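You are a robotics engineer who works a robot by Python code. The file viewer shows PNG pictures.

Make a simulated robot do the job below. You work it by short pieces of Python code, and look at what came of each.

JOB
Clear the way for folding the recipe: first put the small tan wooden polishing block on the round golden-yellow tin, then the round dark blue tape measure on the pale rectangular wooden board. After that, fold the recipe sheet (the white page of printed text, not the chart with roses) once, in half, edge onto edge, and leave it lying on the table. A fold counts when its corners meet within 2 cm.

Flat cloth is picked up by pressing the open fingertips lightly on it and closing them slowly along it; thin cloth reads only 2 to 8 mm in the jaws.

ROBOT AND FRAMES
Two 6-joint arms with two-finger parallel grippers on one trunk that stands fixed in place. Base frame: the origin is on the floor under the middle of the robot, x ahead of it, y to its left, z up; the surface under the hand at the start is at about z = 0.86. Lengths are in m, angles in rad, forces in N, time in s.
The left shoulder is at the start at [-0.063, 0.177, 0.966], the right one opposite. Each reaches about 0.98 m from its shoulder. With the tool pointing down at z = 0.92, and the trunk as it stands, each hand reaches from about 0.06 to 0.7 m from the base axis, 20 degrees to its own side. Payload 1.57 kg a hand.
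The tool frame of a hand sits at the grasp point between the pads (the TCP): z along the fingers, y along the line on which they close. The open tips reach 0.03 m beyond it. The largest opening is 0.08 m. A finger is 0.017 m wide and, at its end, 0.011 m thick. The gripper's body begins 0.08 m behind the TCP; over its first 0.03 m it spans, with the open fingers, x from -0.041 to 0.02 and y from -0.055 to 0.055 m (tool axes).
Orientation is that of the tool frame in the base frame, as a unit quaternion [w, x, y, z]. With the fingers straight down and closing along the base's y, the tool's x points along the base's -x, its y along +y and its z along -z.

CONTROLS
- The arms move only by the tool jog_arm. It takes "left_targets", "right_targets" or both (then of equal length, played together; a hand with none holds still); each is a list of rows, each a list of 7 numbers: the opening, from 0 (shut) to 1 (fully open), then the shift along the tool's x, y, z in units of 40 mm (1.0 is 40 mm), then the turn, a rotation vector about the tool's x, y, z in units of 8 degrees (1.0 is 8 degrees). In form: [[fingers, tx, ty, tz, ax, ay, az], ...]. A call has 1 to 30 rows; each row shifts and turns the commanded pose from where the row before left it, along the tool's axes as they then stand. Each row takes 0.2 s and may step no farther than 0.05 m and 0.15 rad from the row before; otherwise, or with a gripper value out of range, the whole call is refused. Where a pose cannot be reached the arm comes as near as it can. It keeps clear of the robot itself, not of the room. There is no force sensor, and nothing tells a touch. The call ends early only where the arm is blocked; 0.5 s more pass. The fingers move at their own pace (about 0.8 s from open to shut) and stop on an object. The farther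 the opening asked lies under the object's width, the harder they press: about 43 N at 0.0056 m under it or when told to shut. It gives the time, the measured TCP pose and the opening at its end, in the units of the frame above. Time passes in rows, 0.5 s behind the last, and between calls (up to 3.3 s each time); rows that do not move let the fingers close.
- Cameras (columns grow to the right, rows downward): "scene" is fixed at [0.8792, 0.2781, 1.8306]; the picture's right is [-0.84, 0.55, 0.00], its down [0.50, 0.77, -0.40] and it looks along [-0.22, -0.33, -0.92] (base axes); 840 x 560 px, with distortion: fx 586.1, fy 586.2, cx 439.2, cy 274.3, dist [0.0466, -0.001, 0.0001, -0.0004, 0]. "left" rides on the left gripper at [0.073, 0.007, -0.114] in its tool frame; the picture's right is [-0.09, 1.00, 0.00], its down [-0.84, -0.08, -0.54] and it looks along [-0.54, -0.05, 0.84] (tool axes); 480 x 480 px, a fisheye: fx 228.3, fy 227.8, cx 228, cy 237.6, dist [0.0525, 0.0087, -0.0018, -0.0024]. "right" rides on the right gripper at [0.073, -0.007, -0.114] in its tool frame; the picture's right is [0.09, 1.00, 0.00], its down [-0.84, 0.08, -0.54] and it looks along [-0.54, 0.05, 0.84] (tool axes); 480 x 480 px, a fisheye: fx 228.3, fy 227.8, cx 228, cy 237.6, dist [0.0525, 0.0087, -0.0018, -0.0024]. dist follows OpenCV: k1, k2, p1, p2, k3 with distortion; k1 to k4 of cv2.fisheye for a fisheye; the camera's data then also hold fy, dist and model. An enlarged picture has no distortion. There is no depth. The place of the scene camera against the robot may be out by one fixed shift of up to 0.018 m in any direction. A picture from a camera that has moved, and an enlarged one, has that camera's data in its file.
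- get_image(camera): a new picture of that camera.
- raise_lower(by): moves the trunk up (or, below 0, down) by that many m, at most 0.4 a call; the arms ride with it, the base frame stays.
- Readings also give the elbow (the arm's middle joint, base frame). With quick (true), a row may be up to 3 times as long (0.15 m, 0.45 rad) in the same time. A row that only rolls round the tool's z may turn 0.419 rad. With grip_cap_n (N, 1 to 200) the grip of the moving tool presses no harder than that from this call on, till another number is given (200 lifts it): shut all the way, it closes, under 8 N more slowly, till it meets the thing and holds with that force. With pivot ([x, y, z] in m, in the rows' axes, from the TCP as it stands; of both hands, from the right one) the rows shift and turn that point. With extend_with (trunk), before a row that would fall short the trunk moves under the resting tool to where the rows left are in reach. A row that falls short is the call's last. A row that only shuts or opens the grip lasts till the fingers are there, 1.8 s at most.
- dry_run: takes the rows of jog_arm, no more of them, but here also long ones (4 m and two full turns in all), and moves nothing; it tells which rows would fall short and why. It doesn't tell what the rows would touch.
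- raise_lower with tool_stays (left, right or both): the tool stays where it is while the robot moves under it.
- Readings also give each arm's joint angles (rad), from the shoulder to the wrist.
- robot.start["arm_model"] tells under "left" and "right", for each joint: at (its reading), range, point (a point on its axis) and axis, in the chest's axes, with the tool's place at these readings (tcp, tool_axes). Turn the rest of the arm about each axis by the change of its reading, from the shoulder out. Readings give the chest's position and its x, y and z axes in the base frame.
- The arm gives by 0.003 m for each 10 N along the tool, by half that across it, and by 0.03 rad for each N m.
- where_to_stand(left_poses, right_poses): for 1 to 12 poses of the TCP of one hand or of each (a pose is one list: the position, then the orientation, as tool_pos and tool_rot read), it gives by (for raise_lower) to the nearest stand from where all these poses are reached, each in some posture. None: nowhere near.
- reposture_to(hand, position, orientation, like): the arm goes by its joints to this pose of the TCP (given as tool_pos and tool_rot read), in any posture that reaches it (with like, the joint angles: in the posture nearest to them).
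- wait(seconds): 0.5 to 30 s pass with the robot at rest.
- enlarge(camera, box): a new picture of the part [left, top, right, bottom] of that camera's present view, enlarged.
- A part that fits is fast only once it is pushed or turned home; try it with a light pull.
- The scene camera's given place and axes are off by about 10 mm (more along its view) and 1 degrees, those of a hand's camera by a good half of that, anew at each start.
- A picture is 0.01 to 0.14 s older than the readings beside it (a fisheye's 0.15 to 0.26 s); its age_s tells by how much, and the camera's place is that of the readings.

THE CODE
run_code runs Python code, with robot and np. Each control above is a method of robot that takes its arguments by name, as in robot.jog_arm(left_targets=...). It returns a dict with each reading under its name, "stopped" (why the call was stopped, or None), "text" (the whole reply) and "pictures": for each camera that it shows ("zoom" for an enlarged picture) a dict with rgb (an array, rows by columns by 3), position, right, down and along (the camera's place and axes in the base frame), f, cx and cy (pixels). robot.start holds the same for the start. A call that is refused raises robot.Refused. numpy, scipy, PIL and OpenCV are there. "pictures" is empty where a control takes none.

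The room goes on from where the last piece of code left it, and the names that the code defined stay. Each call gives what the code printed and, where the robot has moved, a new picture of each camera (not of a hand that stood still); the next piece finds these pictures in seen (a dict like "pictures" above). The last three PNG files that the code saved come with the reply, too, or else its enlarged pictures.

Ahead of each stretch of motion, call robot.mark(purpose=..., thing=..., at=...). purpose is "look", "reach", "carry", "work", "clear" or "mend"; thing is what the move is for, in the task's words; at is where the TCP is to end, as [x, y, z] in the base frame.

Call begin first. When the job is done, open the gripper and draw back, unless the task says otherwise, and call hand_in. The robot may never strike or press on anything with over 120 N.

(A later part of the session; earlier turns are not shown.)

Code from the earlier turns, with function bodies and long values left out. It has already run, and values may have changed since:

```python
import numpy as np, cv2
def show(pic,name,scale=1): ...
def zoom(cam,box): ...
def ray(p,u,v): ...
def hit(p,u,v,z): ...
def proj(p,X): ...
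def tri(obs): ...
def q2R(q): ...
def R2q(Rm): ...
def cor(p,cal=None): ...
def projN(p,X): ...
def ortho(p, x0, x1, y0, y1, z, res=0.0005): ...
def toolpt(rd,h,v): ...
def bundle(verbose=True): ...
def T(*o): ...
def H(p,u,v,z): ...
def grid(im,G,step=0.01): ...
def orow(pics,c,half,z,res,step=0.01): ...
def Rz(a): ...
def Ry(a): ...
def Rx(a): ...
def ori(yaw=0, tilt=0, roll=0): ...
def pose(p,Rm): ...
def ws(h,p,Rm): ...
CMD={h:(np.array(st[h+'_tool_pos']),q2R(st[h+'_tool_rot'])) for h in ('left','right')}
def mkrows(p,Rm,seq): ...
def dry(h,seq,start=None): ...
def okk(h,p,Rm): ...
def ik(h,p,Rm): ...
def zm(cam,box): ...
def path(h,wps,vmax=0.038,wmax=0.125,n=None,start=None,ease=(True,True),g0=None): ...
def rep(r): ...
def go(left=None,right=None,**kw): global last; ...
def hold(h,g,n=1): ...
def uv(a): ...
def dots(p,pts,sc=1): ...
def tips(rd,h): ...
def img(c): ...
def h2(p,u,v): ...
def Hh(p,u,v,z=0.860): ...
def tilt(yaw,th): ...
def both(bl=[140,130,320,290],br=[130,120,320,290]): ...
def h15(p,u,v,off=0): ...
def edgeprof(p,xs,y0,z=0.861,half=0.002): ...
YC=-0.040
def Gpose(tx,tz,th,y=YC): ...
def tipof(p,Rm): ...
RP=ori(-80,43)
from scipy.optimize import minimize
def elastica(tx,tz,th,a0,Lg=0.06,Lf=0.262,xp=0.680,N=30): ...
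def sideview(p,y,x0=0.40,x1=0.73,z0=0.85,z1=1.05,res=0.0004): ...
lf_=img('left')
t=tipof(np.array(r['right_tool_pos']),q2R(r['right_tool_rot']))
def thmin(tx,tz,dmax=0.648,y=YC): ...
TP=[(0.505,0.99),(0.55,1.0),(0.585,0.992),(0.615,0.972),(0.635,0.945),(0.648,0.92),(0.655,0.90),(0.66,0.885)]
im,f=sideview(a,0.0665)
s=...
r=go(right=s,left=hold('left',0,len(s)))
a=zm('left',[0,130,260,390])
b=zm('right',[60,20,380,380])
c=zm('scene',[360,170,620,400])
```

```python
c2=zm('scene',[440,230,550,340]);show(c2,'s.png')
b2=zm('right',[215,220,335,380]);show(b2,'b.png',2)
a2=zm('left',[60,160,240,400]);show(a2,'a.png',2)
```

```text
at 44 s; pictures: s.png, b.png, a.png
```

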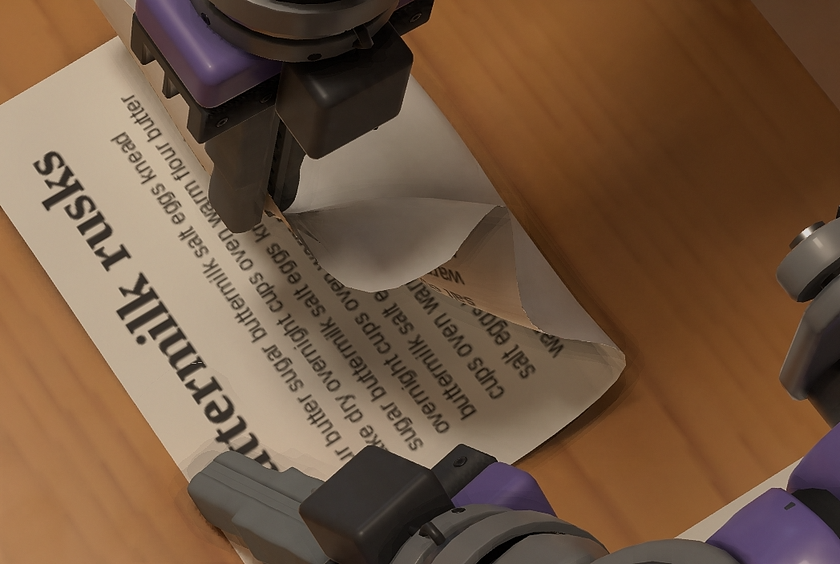

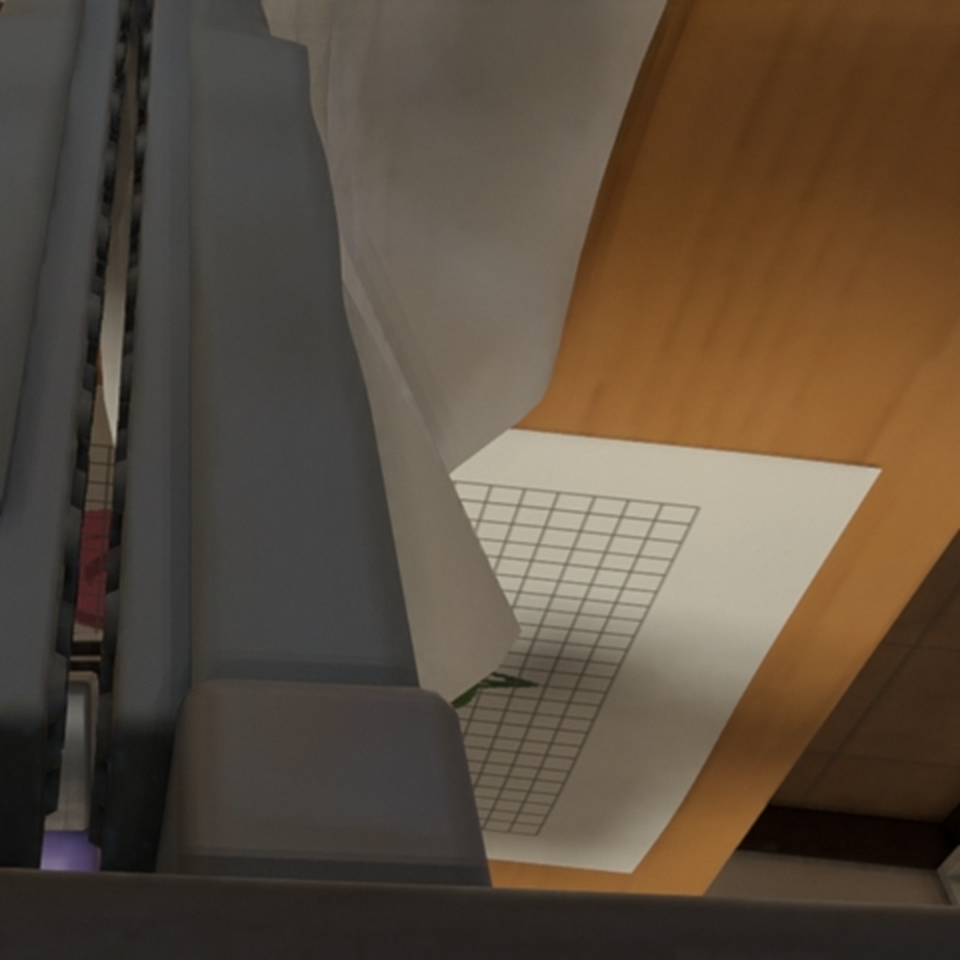

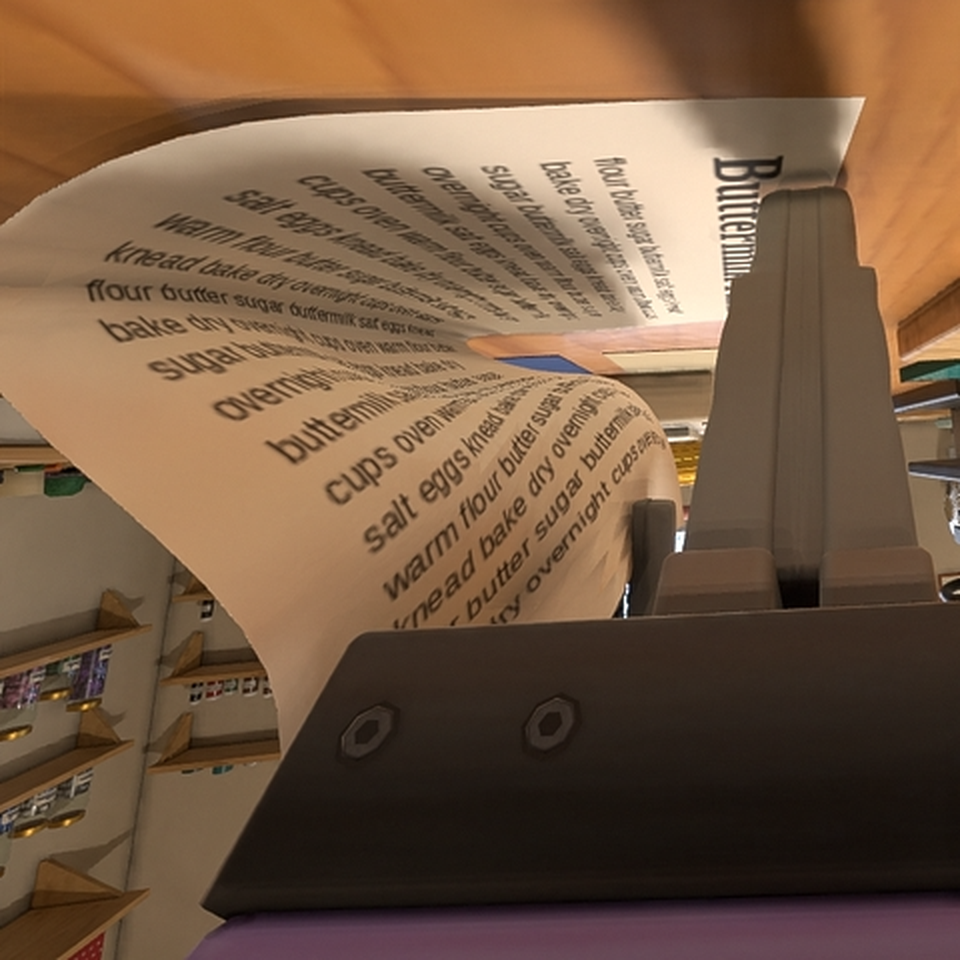

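```python
print('B',T((c2,503,207),h2(b2,520,632)))
print('A',T((c,263,118),h2(b,615,197)))
print('D',H(c,208,210,0.861),H(*h2(b,532,324),0.861),'C',H(*h2(a2,866,97),0.861))
a3=zm('left',[130,215,215,300])
im1,_=sideview(a3,-0.143,x0=0.52,x1=0.70,z0=0.85,z1=0.97,res=0.00025);im2,_=sideview(b,-0.143,x0=0.52,x1=0.70,z0=0.85,z1=0.97,res=0.00025)
show(np.hstack([im1,im2]),'a.png');show(a3,'b.png',2)
```

```text
B (array([0.5874, 0.0207, 0.9782]), [0.001, 0.001])
A (array([ 0.6452, -0.1408,  0.957 ]), [0.0003, 0.0003])
D [ 0.6939 -0.1434  0.861 ] [ 0.6952 -0.1421  0.861 ] C [0.6928 0.0693 0.861 ]
at 44 s; pictures: a.png, b.png
```

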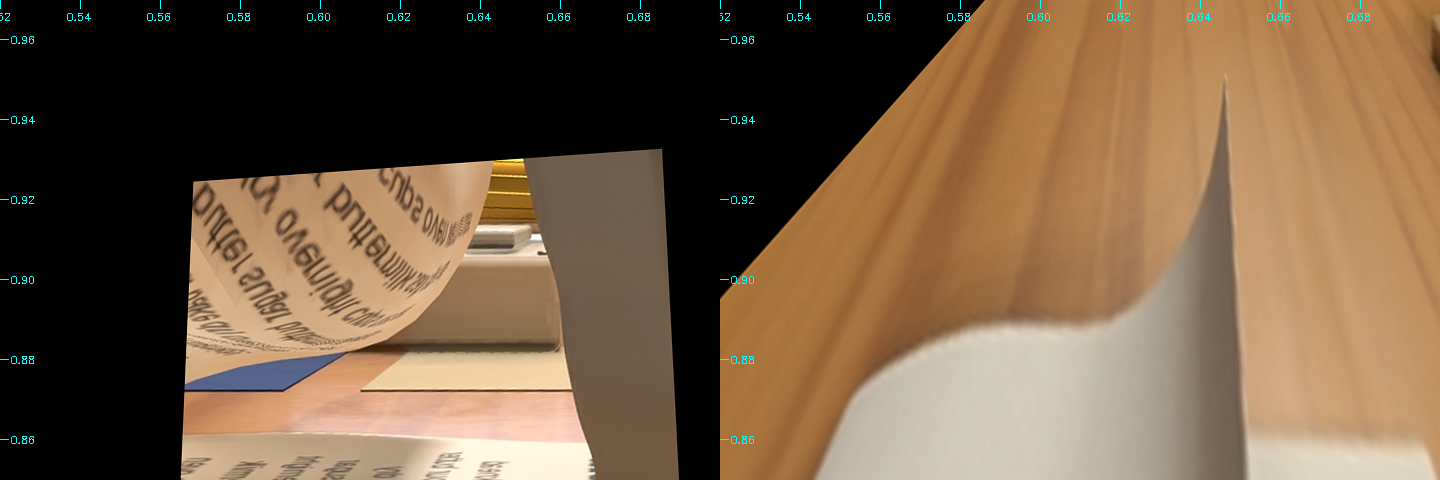

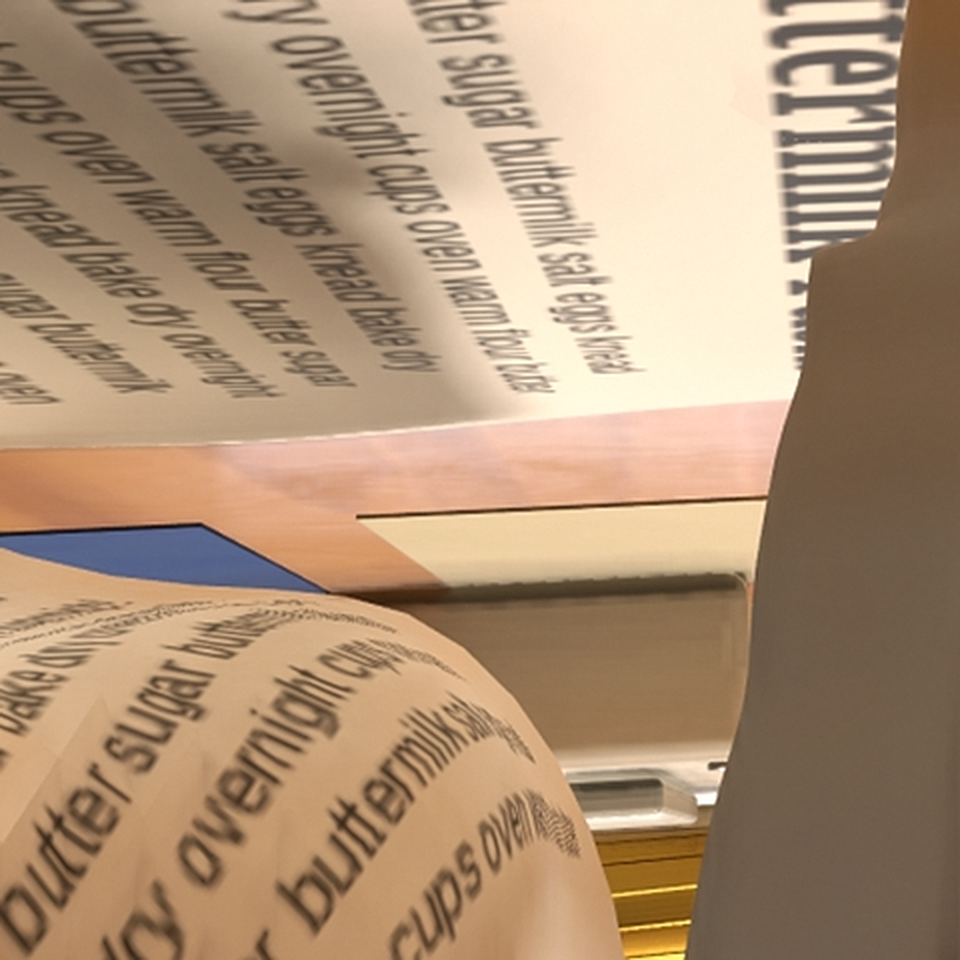

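```python
def Npose(nx,nz,th,w,y=YC):
    t=np.radians(th);return (*Gpose(nx+w/2*np.cos(t),nz+w/2*np.sin(t),th,y),w/0.08)
n=7
s=[Npose(0.637-0.010*k/n,0.932-0.010*k/n,3.5+5.5*k/n,0.068*k/n) for k in range(1,n+1)]
print(dry('right',s)['text'],ik('right',*s[-1][:2]))
robot.mark(purpose='work',thing='recipe sheet',at=[float(v) for v in s[-1][0]])
r=go(right=s,left=hold('left',0,len(s)))
a=zm('left',[0,130,260,390]);b=zm('right',[60,20,380,380]);c=zm('scene',[380,200,560,370]);show(c,'s.png');show(sideview(a,0.0665,x0=0.48,z1=1.0,res=0.00025)[0],'a.png');show(b,'b.png',2)
```

```text
every row is in reach [-0.21   0.823  0.     1.311 -0.068  1.26  -1.35   0.64 ]
left [0.6835 0.0381 0.888 ] err mm [-1.  -0.9  2.2] rot deg [-0.31 -0.23  0.11] w 0.0
right [ 0.6554 -0.0386  0.9564] err mm [-0.5  1.4 -0.5] rot deg [-0.    0.08  0.  ] w 0.0676
stopped: None clock 45.4 chest [-0.0927, -0.0012, 0.9704]
at 46 s; pictures: scene, right, s.png, a.png, b.png
```

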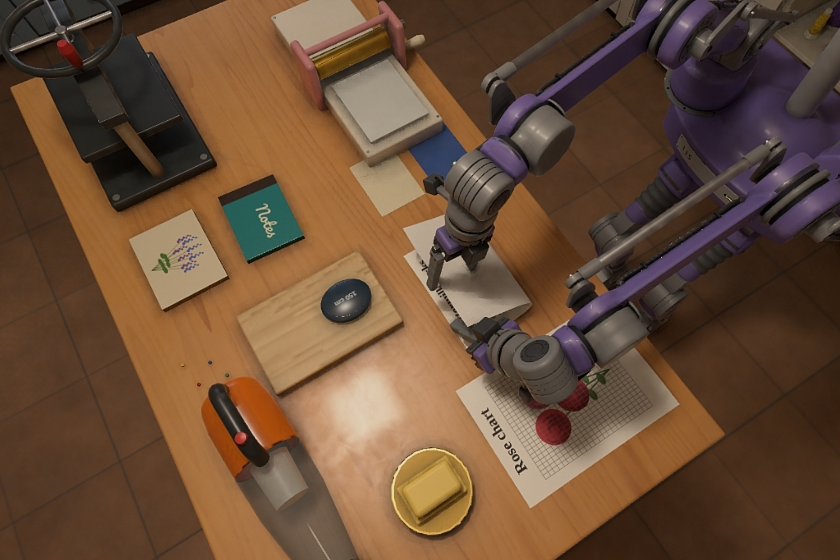

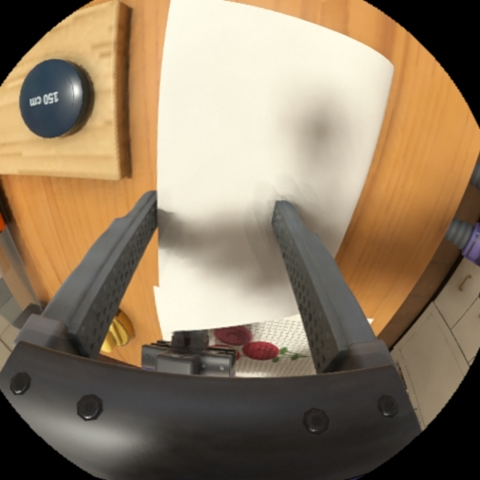

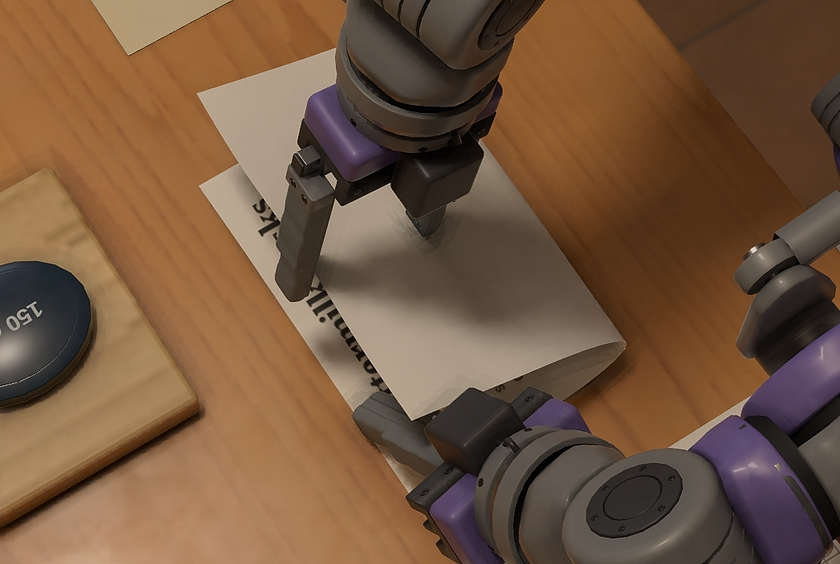

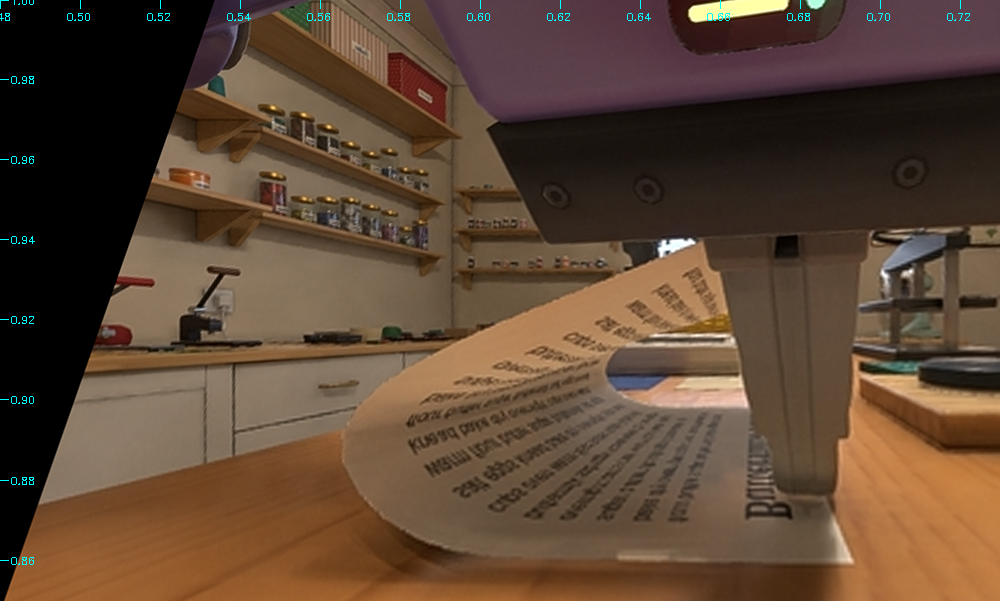

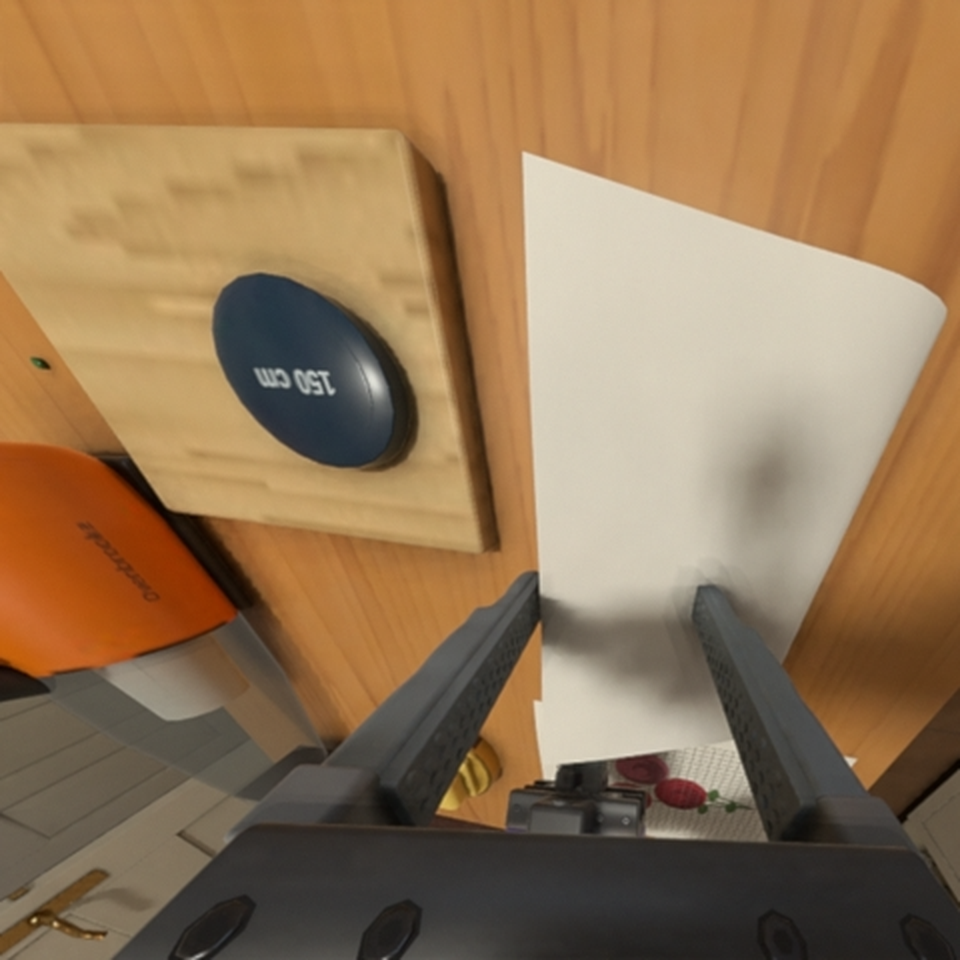

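```python
A2=T((c,197,93),h2(b,523,152));B2=T((c,412,421),h2(b,540,765));print('A',A2,'B',B2)
print('D',H(c,199,186,0.861))
p=np.array(r['right_tool_pos']);Rm=q2R(r['right_tool_rot']);nn=Rm[:,1]*np.sign(Rm[0,1]);near=tipof(p,Rm)-nn*r['right_width']/2;far=near+nn*r['right_width'];print('near',near,'far',far)
mid=(A2[0]+B2[0])/2;print('edge mid',mid,'tab',np.linalg.norm((mid-near)[[0,2]]))
a3=zm('left',[130,215,260,340]);show(a3,'b.png',2)
im1,_=sideview(a3,-0.143,x0=0.52,x1=0.72,z0=0.85,z1=0.97,res=0.00025);im2,_=sideview(b,-0.143,x0=0.52,x1=0.72,z0=0.85,z1=0.97,res=0.00025)
show(np.hstack([im1,im2]),'a.png')
```

```text
A (array([ 0.6858, -0.149 ,  0.9488]), [0.0006, 0.0006]) B (array([0.6932, 0.0566, 0.9593]), [0.0017, 0.0017])
D [ 0.6944 -0.1427  0.861 ]
near [ 0.6267 -0.0386  0.9215] far [ 0.6934 -0.0386  0.932 ]
edge mid [ 0.6895 -0.0462  0.9541] tab 0.07075614362375254
at 46 s; pictures: b.png, a.png
```

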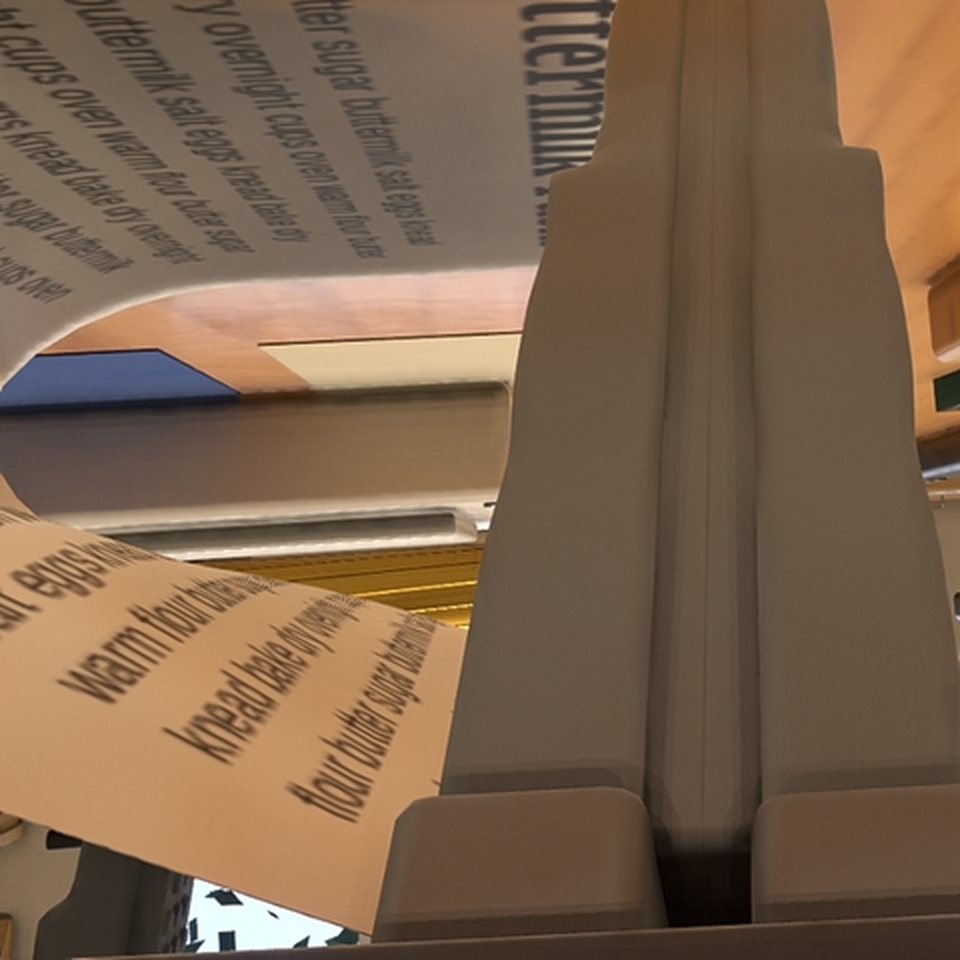

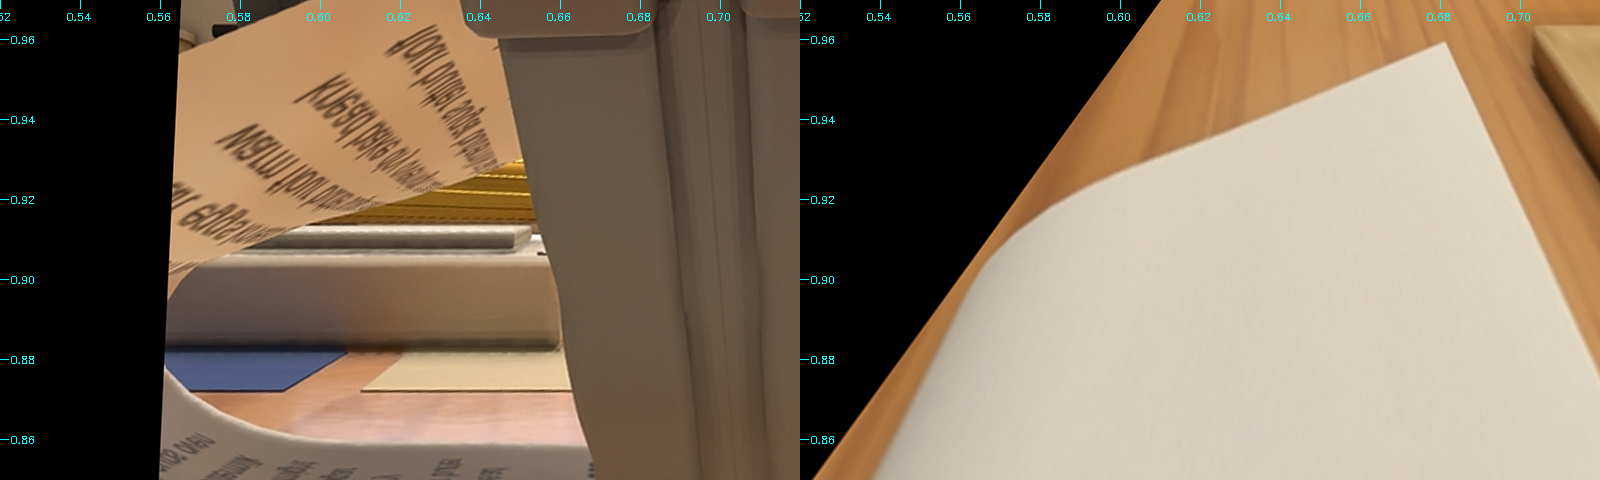

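```python
def elast2(tx,tz,a0,Lg=0.06,Lf=0.213,xp=0.680,N=30):
    ds=Lf/N
    def xy(a): return tx+ds*np.cumsum(np.cos(a)),tz+ds*np.cumsum(np.sin(a))
    def E(a):
        d=np.diff(np.concatenate([a,[0]]));x,z=xy(a)
        return (0.5*Lg**3*(d*d).sum()/ds+ds*(z-0.861).sum()+0.07*max(0,tz-0.861-0.035*np.sin(a[0])))*1e3
    cons=[{'type':'eq','fun':lambda a:np.array([xy(a)[0][-1]-xp,xy(a)[1][-1]-0.861])*100},{'type':'ineq','fun':lambda a:np.r_[(xy(a)[1][:-1]-0.861),tz-0.07*np.sin(a[0])-0.861]*100}]
    so=minimize(E,a0,constraints=cons,method='SLSQP',options={'maxiter':400,'ftol':1e-9})
    a=so.x;x,z=xy(a);return a,np.r_[tx-0.07*np.cos(a[0]),tx,x],np.r_[tz-0.07*np.sin(a[0]),tz,z],np.diff(a)/ds,so.fun
im=np.full((350,800,3),255,np.uint8)
def px(x,z): return (int((x-0.52)*3500),int(340-(z-0.86)*3500))
for Lg,col in ((0.05,(0,0,200)),(0.09,(200,0,0))):
    a0=np.r_[np.linspace(-2.8,0,16),np.zeros(14)]
    for tx,tz in [(0.627,0.9215),(0.626,0.905),(0.625,0.89),(0.624,0.875),(0.624,0.865)]:
        a0,x,z,d,e=elast2(tx,tz,a0,Lg)
        ex=(elast2(tx+0.001,tz,a0,Lg)[-1]-elast2(tx-0.001,tz,a0,Lg)[-1])/2;ez=(elast2(tx,tz+0.001,a0,Lg)[-1]-elast2(tx,tz-0.001,a0,Lg)[-1])/2
        cv2.polylines(im,[np.array([px(*q) for q in zip(x,z)])],False,col,1)
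        sl_=np.degrees(a0[0])+180
        print(Lg,tx,tz,'slope',sl_.round(),'apex',x.min().round(4),'kmax',d.max().round(),'Fx',round(ex,3),'Fdown',round(-ez,3),'mu table',round(ex/(0.297-ez),2),'force angle to normal',(np.degrees(np.arctan2(ex,-ez))-sl_).round())
show(im,'a.png')
```

```text
0.05 0.627 0.9215 slope -18.0 apex 0.5645 kmax 36.0 Fx 0.022 Fdown -0.076 mu table 0.1 force angle to normal 182.0
0.05 0.626 0.905 slope -33.0 apex 0.5623 kmax 42.0 Fx 0.011 Fdown -0.055 mu table 0.04 force angle to normal 201.0
0.05 0.625 0.89 slope -24.0 apex 0.5587 kmax 53.0 Fx -0.001 Fdown 0.053 mu table -0.0 force angle to normal 24.0
0.05 0.624 0.875 slope -12.0 apex 0.5567 kmax 68.0 Fx -0.035 Fdown 0.18 mu table -0.07 force angle to normal 1.0
0.05 0.624 0.865 slope -3.0 apex 0.5576 kmax 77.0 Fx -0.073 Fdown 0.252 mu table -0.13 force angle to normal -13.0
0.09 0.627 0.9215 slope -12.0 apex 0.564 kmax 36.0 Fx -0.013 Fdown 0.289 mu table -0.02 force angle to normal 10.0
0.09 0.626 0.905 slope -28.0 apex 0.5624 kmax 42.0 Fx -0.089 Fdown 0.359 mu table -0.14 force angle to normal 14.0
0.09 0.625 0.89 slope -24.0 apex 0.5596 kmax 52.0 Fx -0.153 Fdown 0.816 mu table -0.14 force angle to normal 14.0
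0.09 0.624 0.875 slope -12.0 apex 0.5576 kmax 66.0 Fx -0.332 Fdown 1.494 mu table -0.19 force angle to normal -1.0
0.09 0.624 0.865 slope -3.0 apex 0.5583 kmax 75.0 Fx -0.526 Fdown 1.883 mu table -0.24 force angle to normal -12.0
at 46 s; pictures: a.png
```

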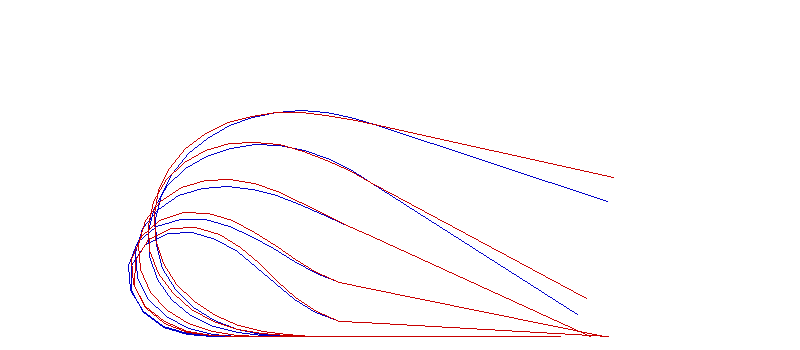

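```python
RP2=ori(-90,43)
def Lpose(tx,ty,zlow,yaw=-90,tl=43):
    # lowest edge of the closed tips at (tx,ty,zlow)
    t=np.radians(tl);p=np.array([tx,ty,0.])-(0.03*np.sin(t)-0.0085*np.cos(t))*uv(yaw);p[2]=zlow+0.03*np.cos(t)+0.0085*np.sin(t);return p,ori(yaw,tl)
p0=CMD['left'][0]
sl=path('left',[(p0+[0,0.004,0.008],RP,0),(p0+[-0.004,0.062,0.028],RP,0),(*Lpose(0.62,0.092,0.905,-85),0),(*Lpose(0.565,0.082,0.915),0)],vmax=0.024)
n=len(sl);k0=4
sr_=hold('right',0.85,k0)+path('right',[Npose(0.625,0.908,9,0.08),Npose(0.6235,0.886,9,0.08)],n=n-k0)
print(n,robot.dry_run(left_targets=mkrows(*CMD['left'],sl),right_targets=mkrows(*CMD['right'],sr_))['text'])
for l,q in zip(sl,sr_): print(tipof(l[0],l[1]),q[0],round(q[2],2))
robot.mark(purpose='work',thing='recipe sheet',at=[float(v) for v in sr_[-1][0]])
r=go(left=sl,right=sr_)
a=zm('left',[110,110,360,300]);b=zm('right',[60,20,380,380]);c=zm('scene',[380,200,560,370]);show(c,'s.png');show(sideview(a,0.0646,x0=0.48,z1=1.0,res=0.00025)[0],'a.png');show(b,'b.png',2)
```

```text
11 every row is in reach
[0.6881 0.0221 0.871 ] [ 0.6559 -0.04    0.9569] 0.85
[0.6878 0.0357 0.8785] [ 0.6559 -0.04    0.9569] 0.85
[0.6869 0.0573 0.8841] [ 0.6559 -0.04    0.9569] 0.85
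[0.6848 0.0788 0.89  ] [ 0.6559 -0.04    0.9569] 0.85
[0.6664 0.084  0.9   ] [ 0.657  -0.04    0.9545] 0.88
[0.6443 0.0853 0.9056] [ 0.6589 -0.04    0.9494] 0.94
[0.6219 0.0858 0.9105] [ 0.6598 -0.04    0.9417] 1.0
[0.5994 0.084  0.9152] [ 0.6597 -0.04    0.9339] 1.0
[0.5815 0.0803 0.9184] [ 0.6592 -0.04    0.9277] 1.0
[0.5705 0.0774 0.9201] [ 0.6587 -0.04    0.9238] 1.0
[0.565  0.0758 0.9208] [ 0.6583 -0.04    0.9219] 1.0
left [0.5642 0.0955 0.9435] err mm [-0.8 -0.7  0.8] rot deg [ 0.21 -0.12  0.13] w 0.0
right [ 0.6589 -0.0397  0.921 ] err mm [ 0.6  0.3 -0.9] rot deg [-0.    0.08  0.  ] w 0.0798
stopped: None clock 48.0 chest [-0.0925, -0.0013, 0.9704]
at 48 s; pictures: scene, right, left, s.png, a.png, b.png
```

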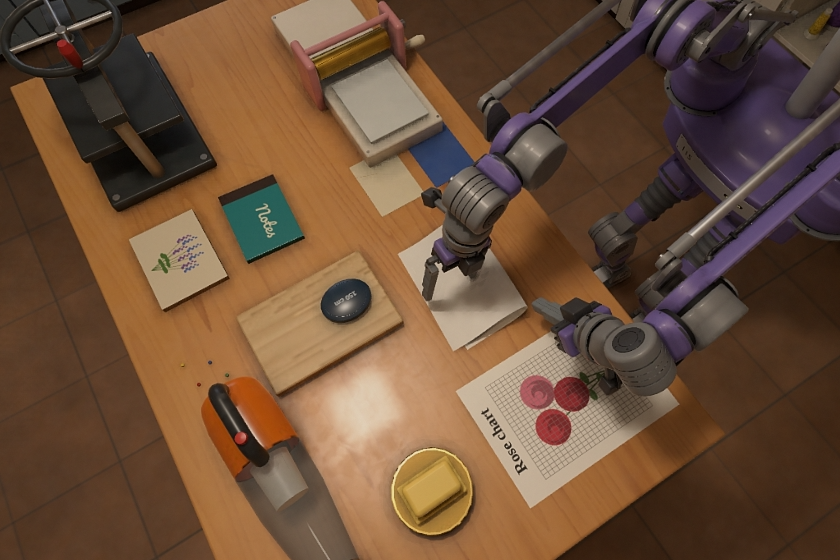

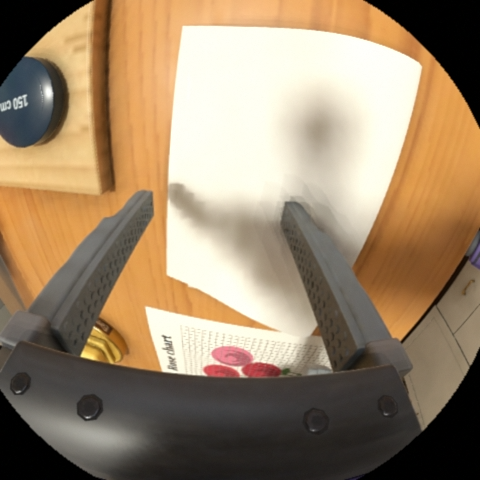

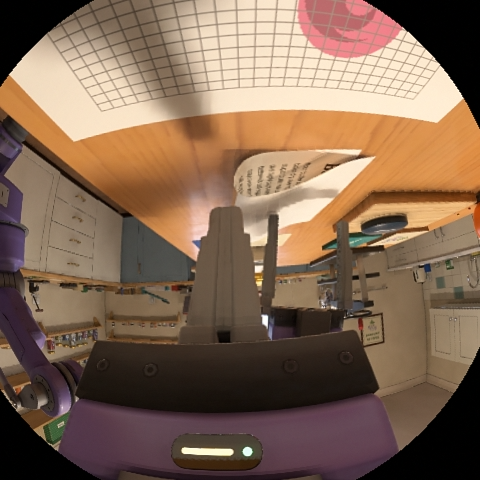

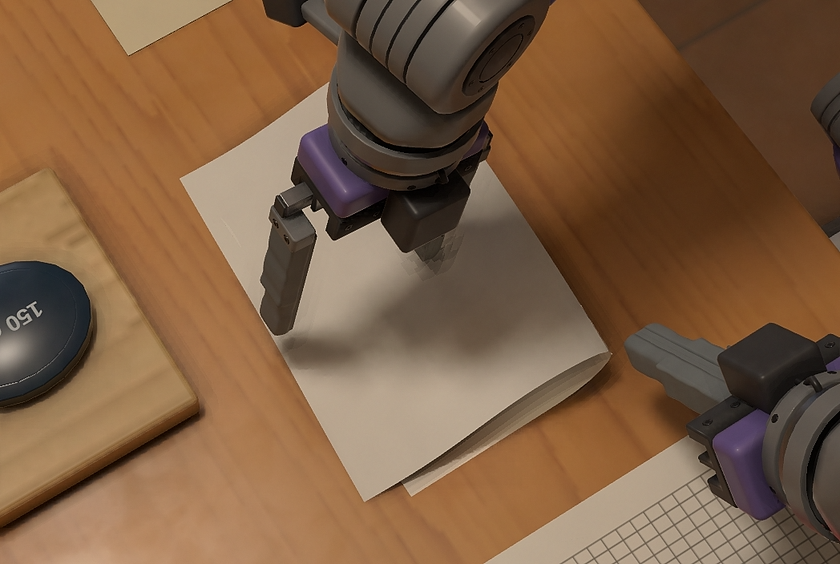

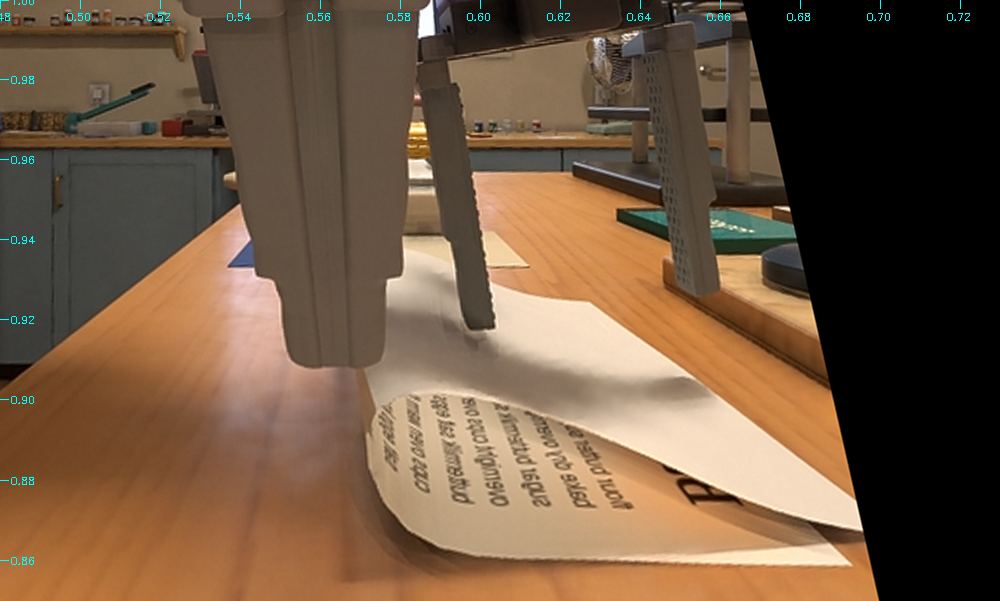

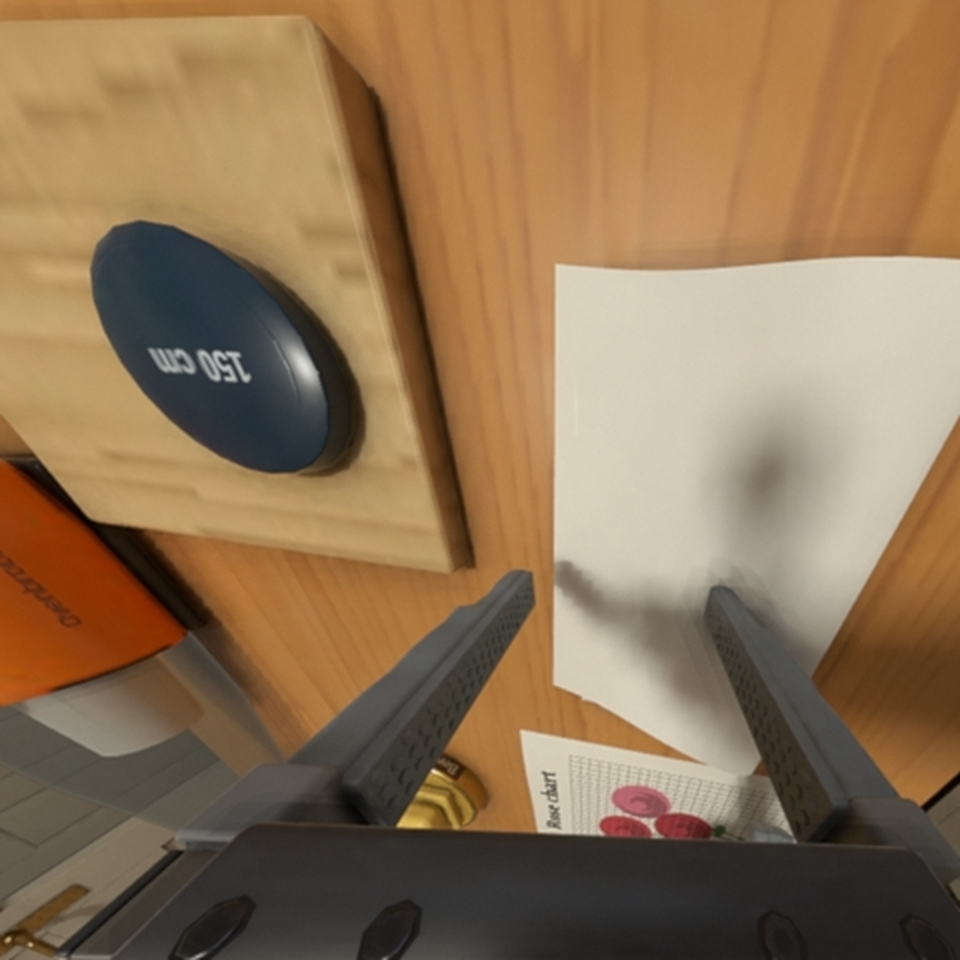

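```python
print('A',T((c,179,179),h2(b,555,264)),H(c,179,179,0.861))
print('B',T((c,365,501),h2(b,554,684)),H(c,365,501,0.861))
print('C',H(c,412,496,0.861))
a=zm('left',[215,125,395,285]);show(a,'a.png',2)
show(grid(*ortho(c,0.53,0.73,-0.17,0.09,0.861,0.0003)),'s.png')
print(r['right_tool_pos'])
```

```text
A (array([ 0.7018, -0.1508,  0.8629]), [0.0005, 0.0005]) [ 0.7015 -0.1522  0.861 ]
B (array([0.7141, 0.0545, 0.8601]), [0.0006, 0.0006]) [0.7137 0.055  0.861 ]
C [0.692  0.0656 0.861 ]
[0.6589, -0.0397, 0.921]
at 48 s; pictures: a.png, s.png
```

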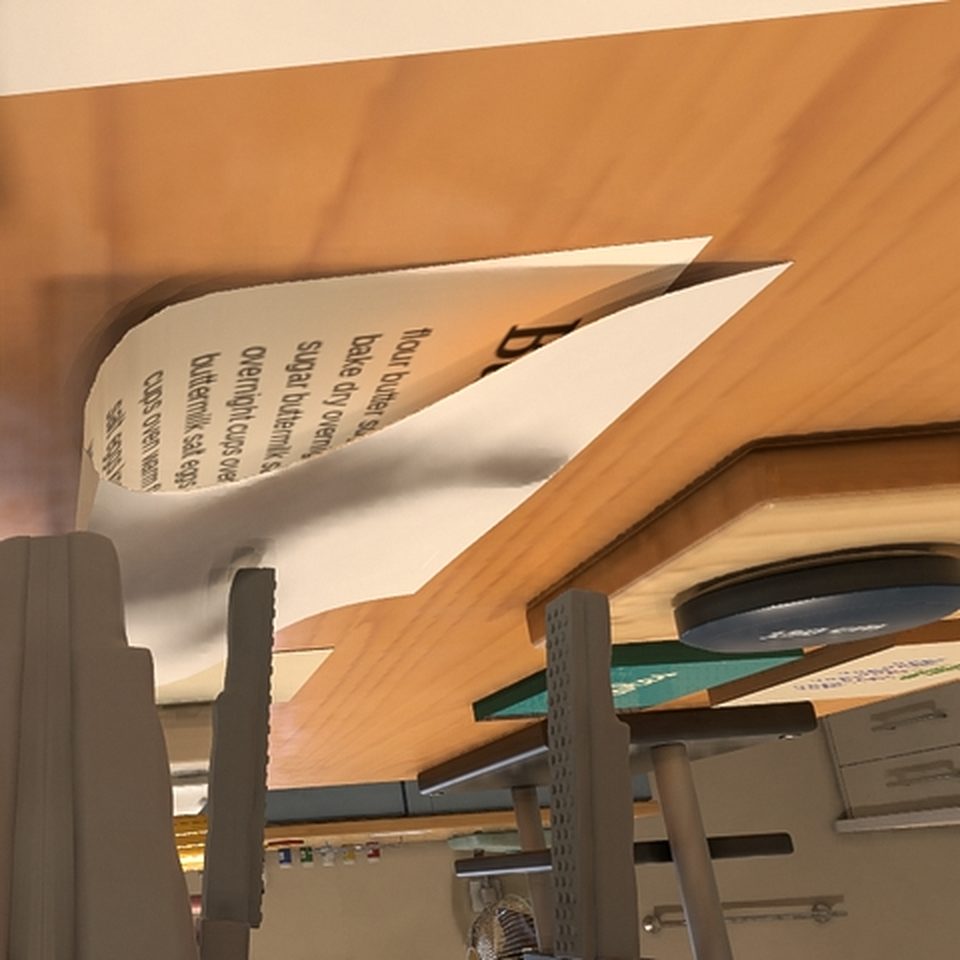

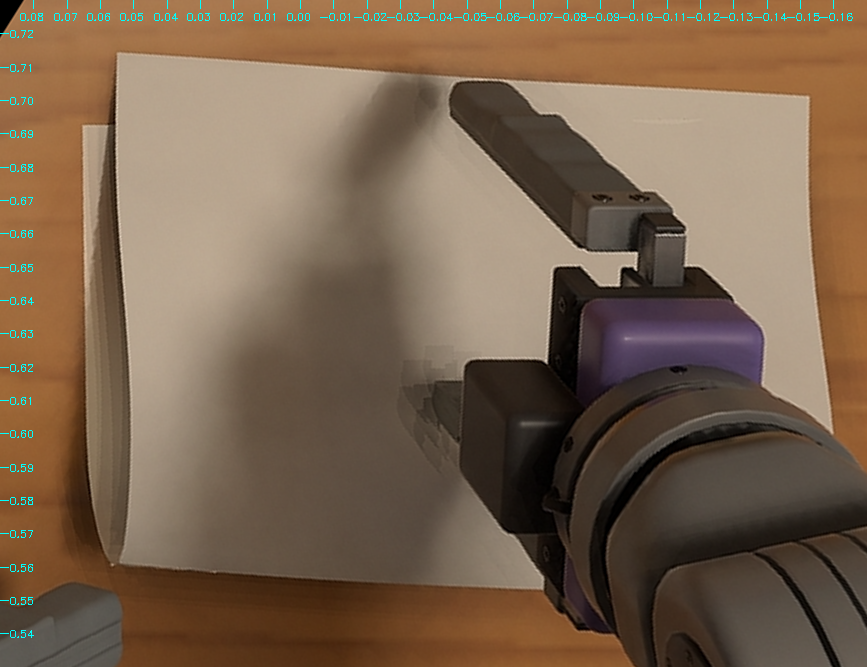

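```python
s=path('right',[Npose(0.621,0.880,9,0.08,-0.039),Npose(0.608,0.876,9,0.08,-0.035)],vmax=0.005)
robot.mark(purpose='work',thing='recipe sheet',at=[float(v) for v in s[-1][0]])
r=go(right=s,left=hold('left',0,len(s)))
a=zm('left',[215,125,395,285]);b=zm('right',[60,20,380,380]);c=zm('scene',[380,200,560,370])
show(grid(*ortho(c,0.52,0.73,-0.17,0.09,0.861,0.0003)),'s.png');show(a,'a.png',2);show(b,'b.png',2)
```

```text
left [0.5644 0.0956 0.9434] err mm [-0.6 -0.6  0.7] rot deg [ 0.13 -0.05  0.11] w 0.0
right [ 0.6422 -0.0354  0.9125] err mm [-0.6 -0.4  0.6] rot deg [-0.    0.08  0.  ] w 0.0798
stopped: None clock 50.0 chest [-0.0926, -0.0001, 0.9716]
at 50 s; pictures: scene, right, s.png, a.png, b.png
```

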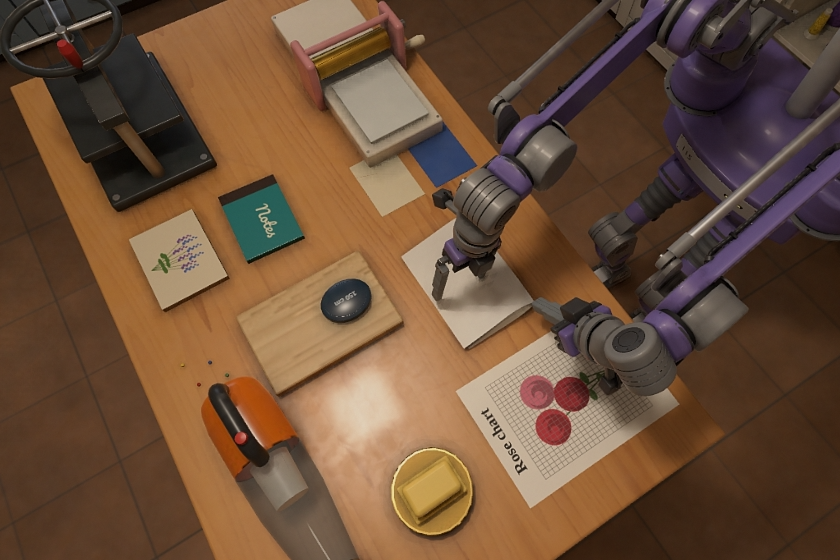

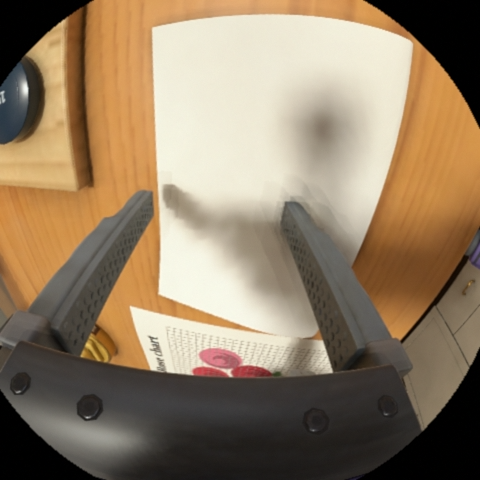

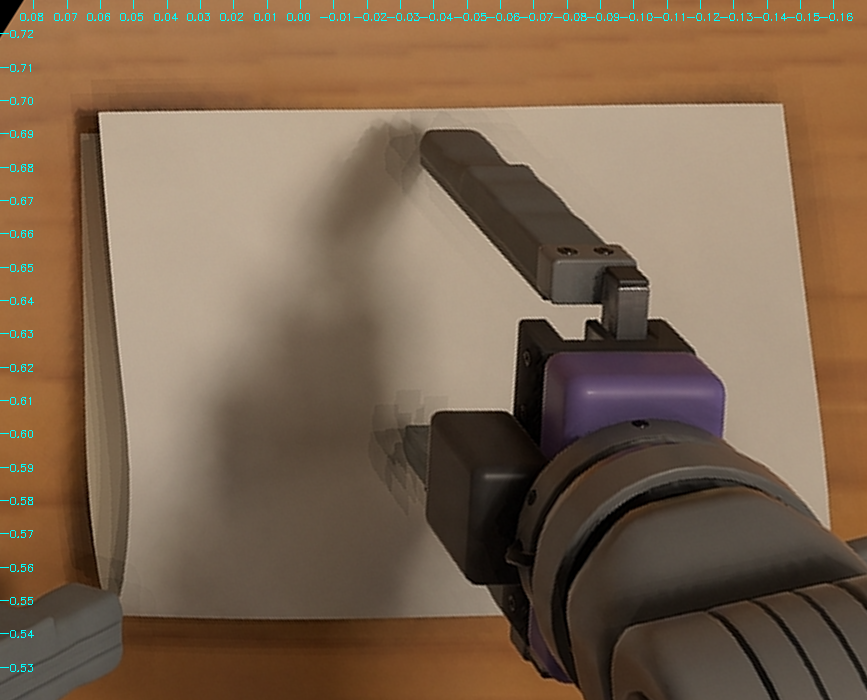

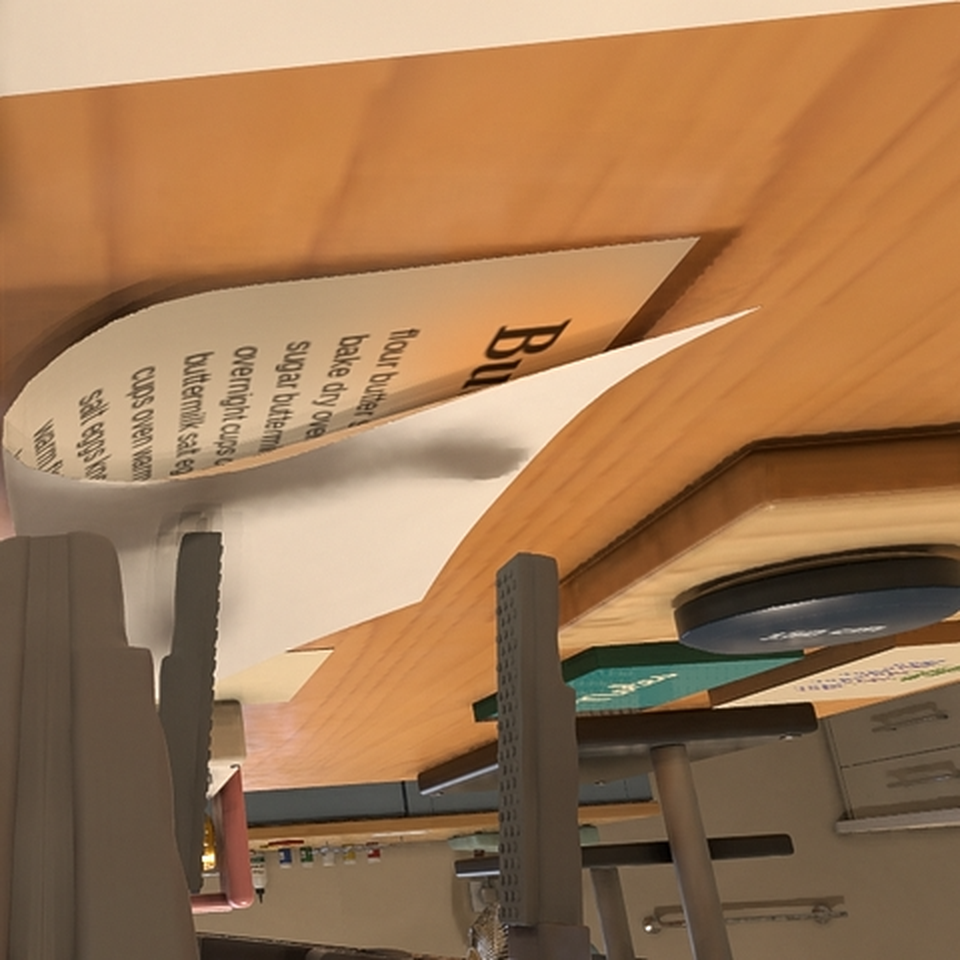

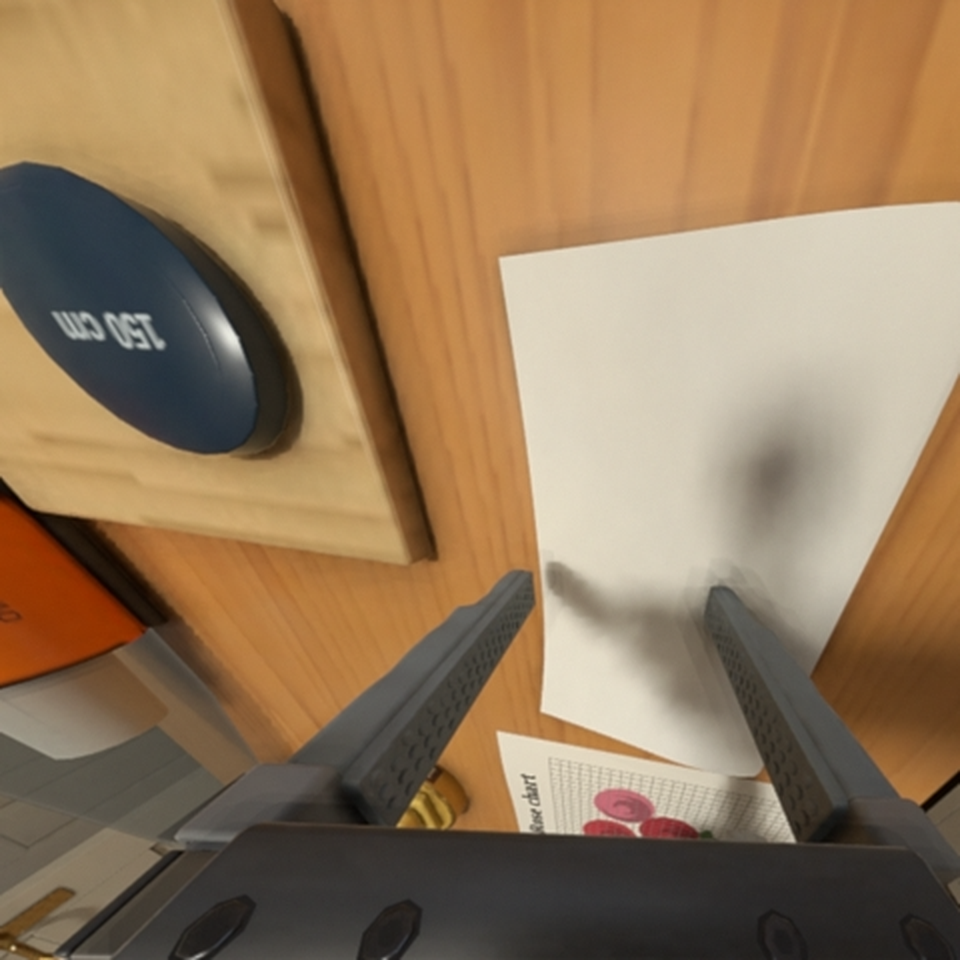

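```python
def oinv(px_,py_,x1=0.73,y1=0.09,res=0.0003,z=0.861): return np.array([x1-py_*res,y1-px_*res,z])
def sc(X): return (c,*projN(cor(c),X))
print('A',T(sc(oinv(783,104)),h2(b,499,257)),T(sc(oinv(783,104)),h2(a,423,600)))
print('B',T(sc(oinv(99,113)),h2(b,541,711)),T(sc(oinv(99,113)),h2(a,760,307)))
print('C',oinv(81,133),H(*h2(a,700,237),0.861))
a4=zm('left',[190,130,330,230]);show(sideview(a4,0.0646,x0=0.52,x1=0.72,z0=0.85,z1=0.93,res=0.0002)[0],'a.png')
```

```text
A (array([ 0.7   , -0.1409,  0.8678]), [0.001, 0.001]) (array([ 0.7003, -0.1424,  0.866 ]), [0.0006, 0.0006])
B (array([0.6989, 0.0635, 0.8751]), [0.0001, 0.0001]) (array([0.6987, 0.0633, 0.8742]), [0.0001, 0.0001])
C [0.6901 0.0657 0.861 ] [0.6884 0.0673 0.861 ]
at 50 s; pictures: a.png
```

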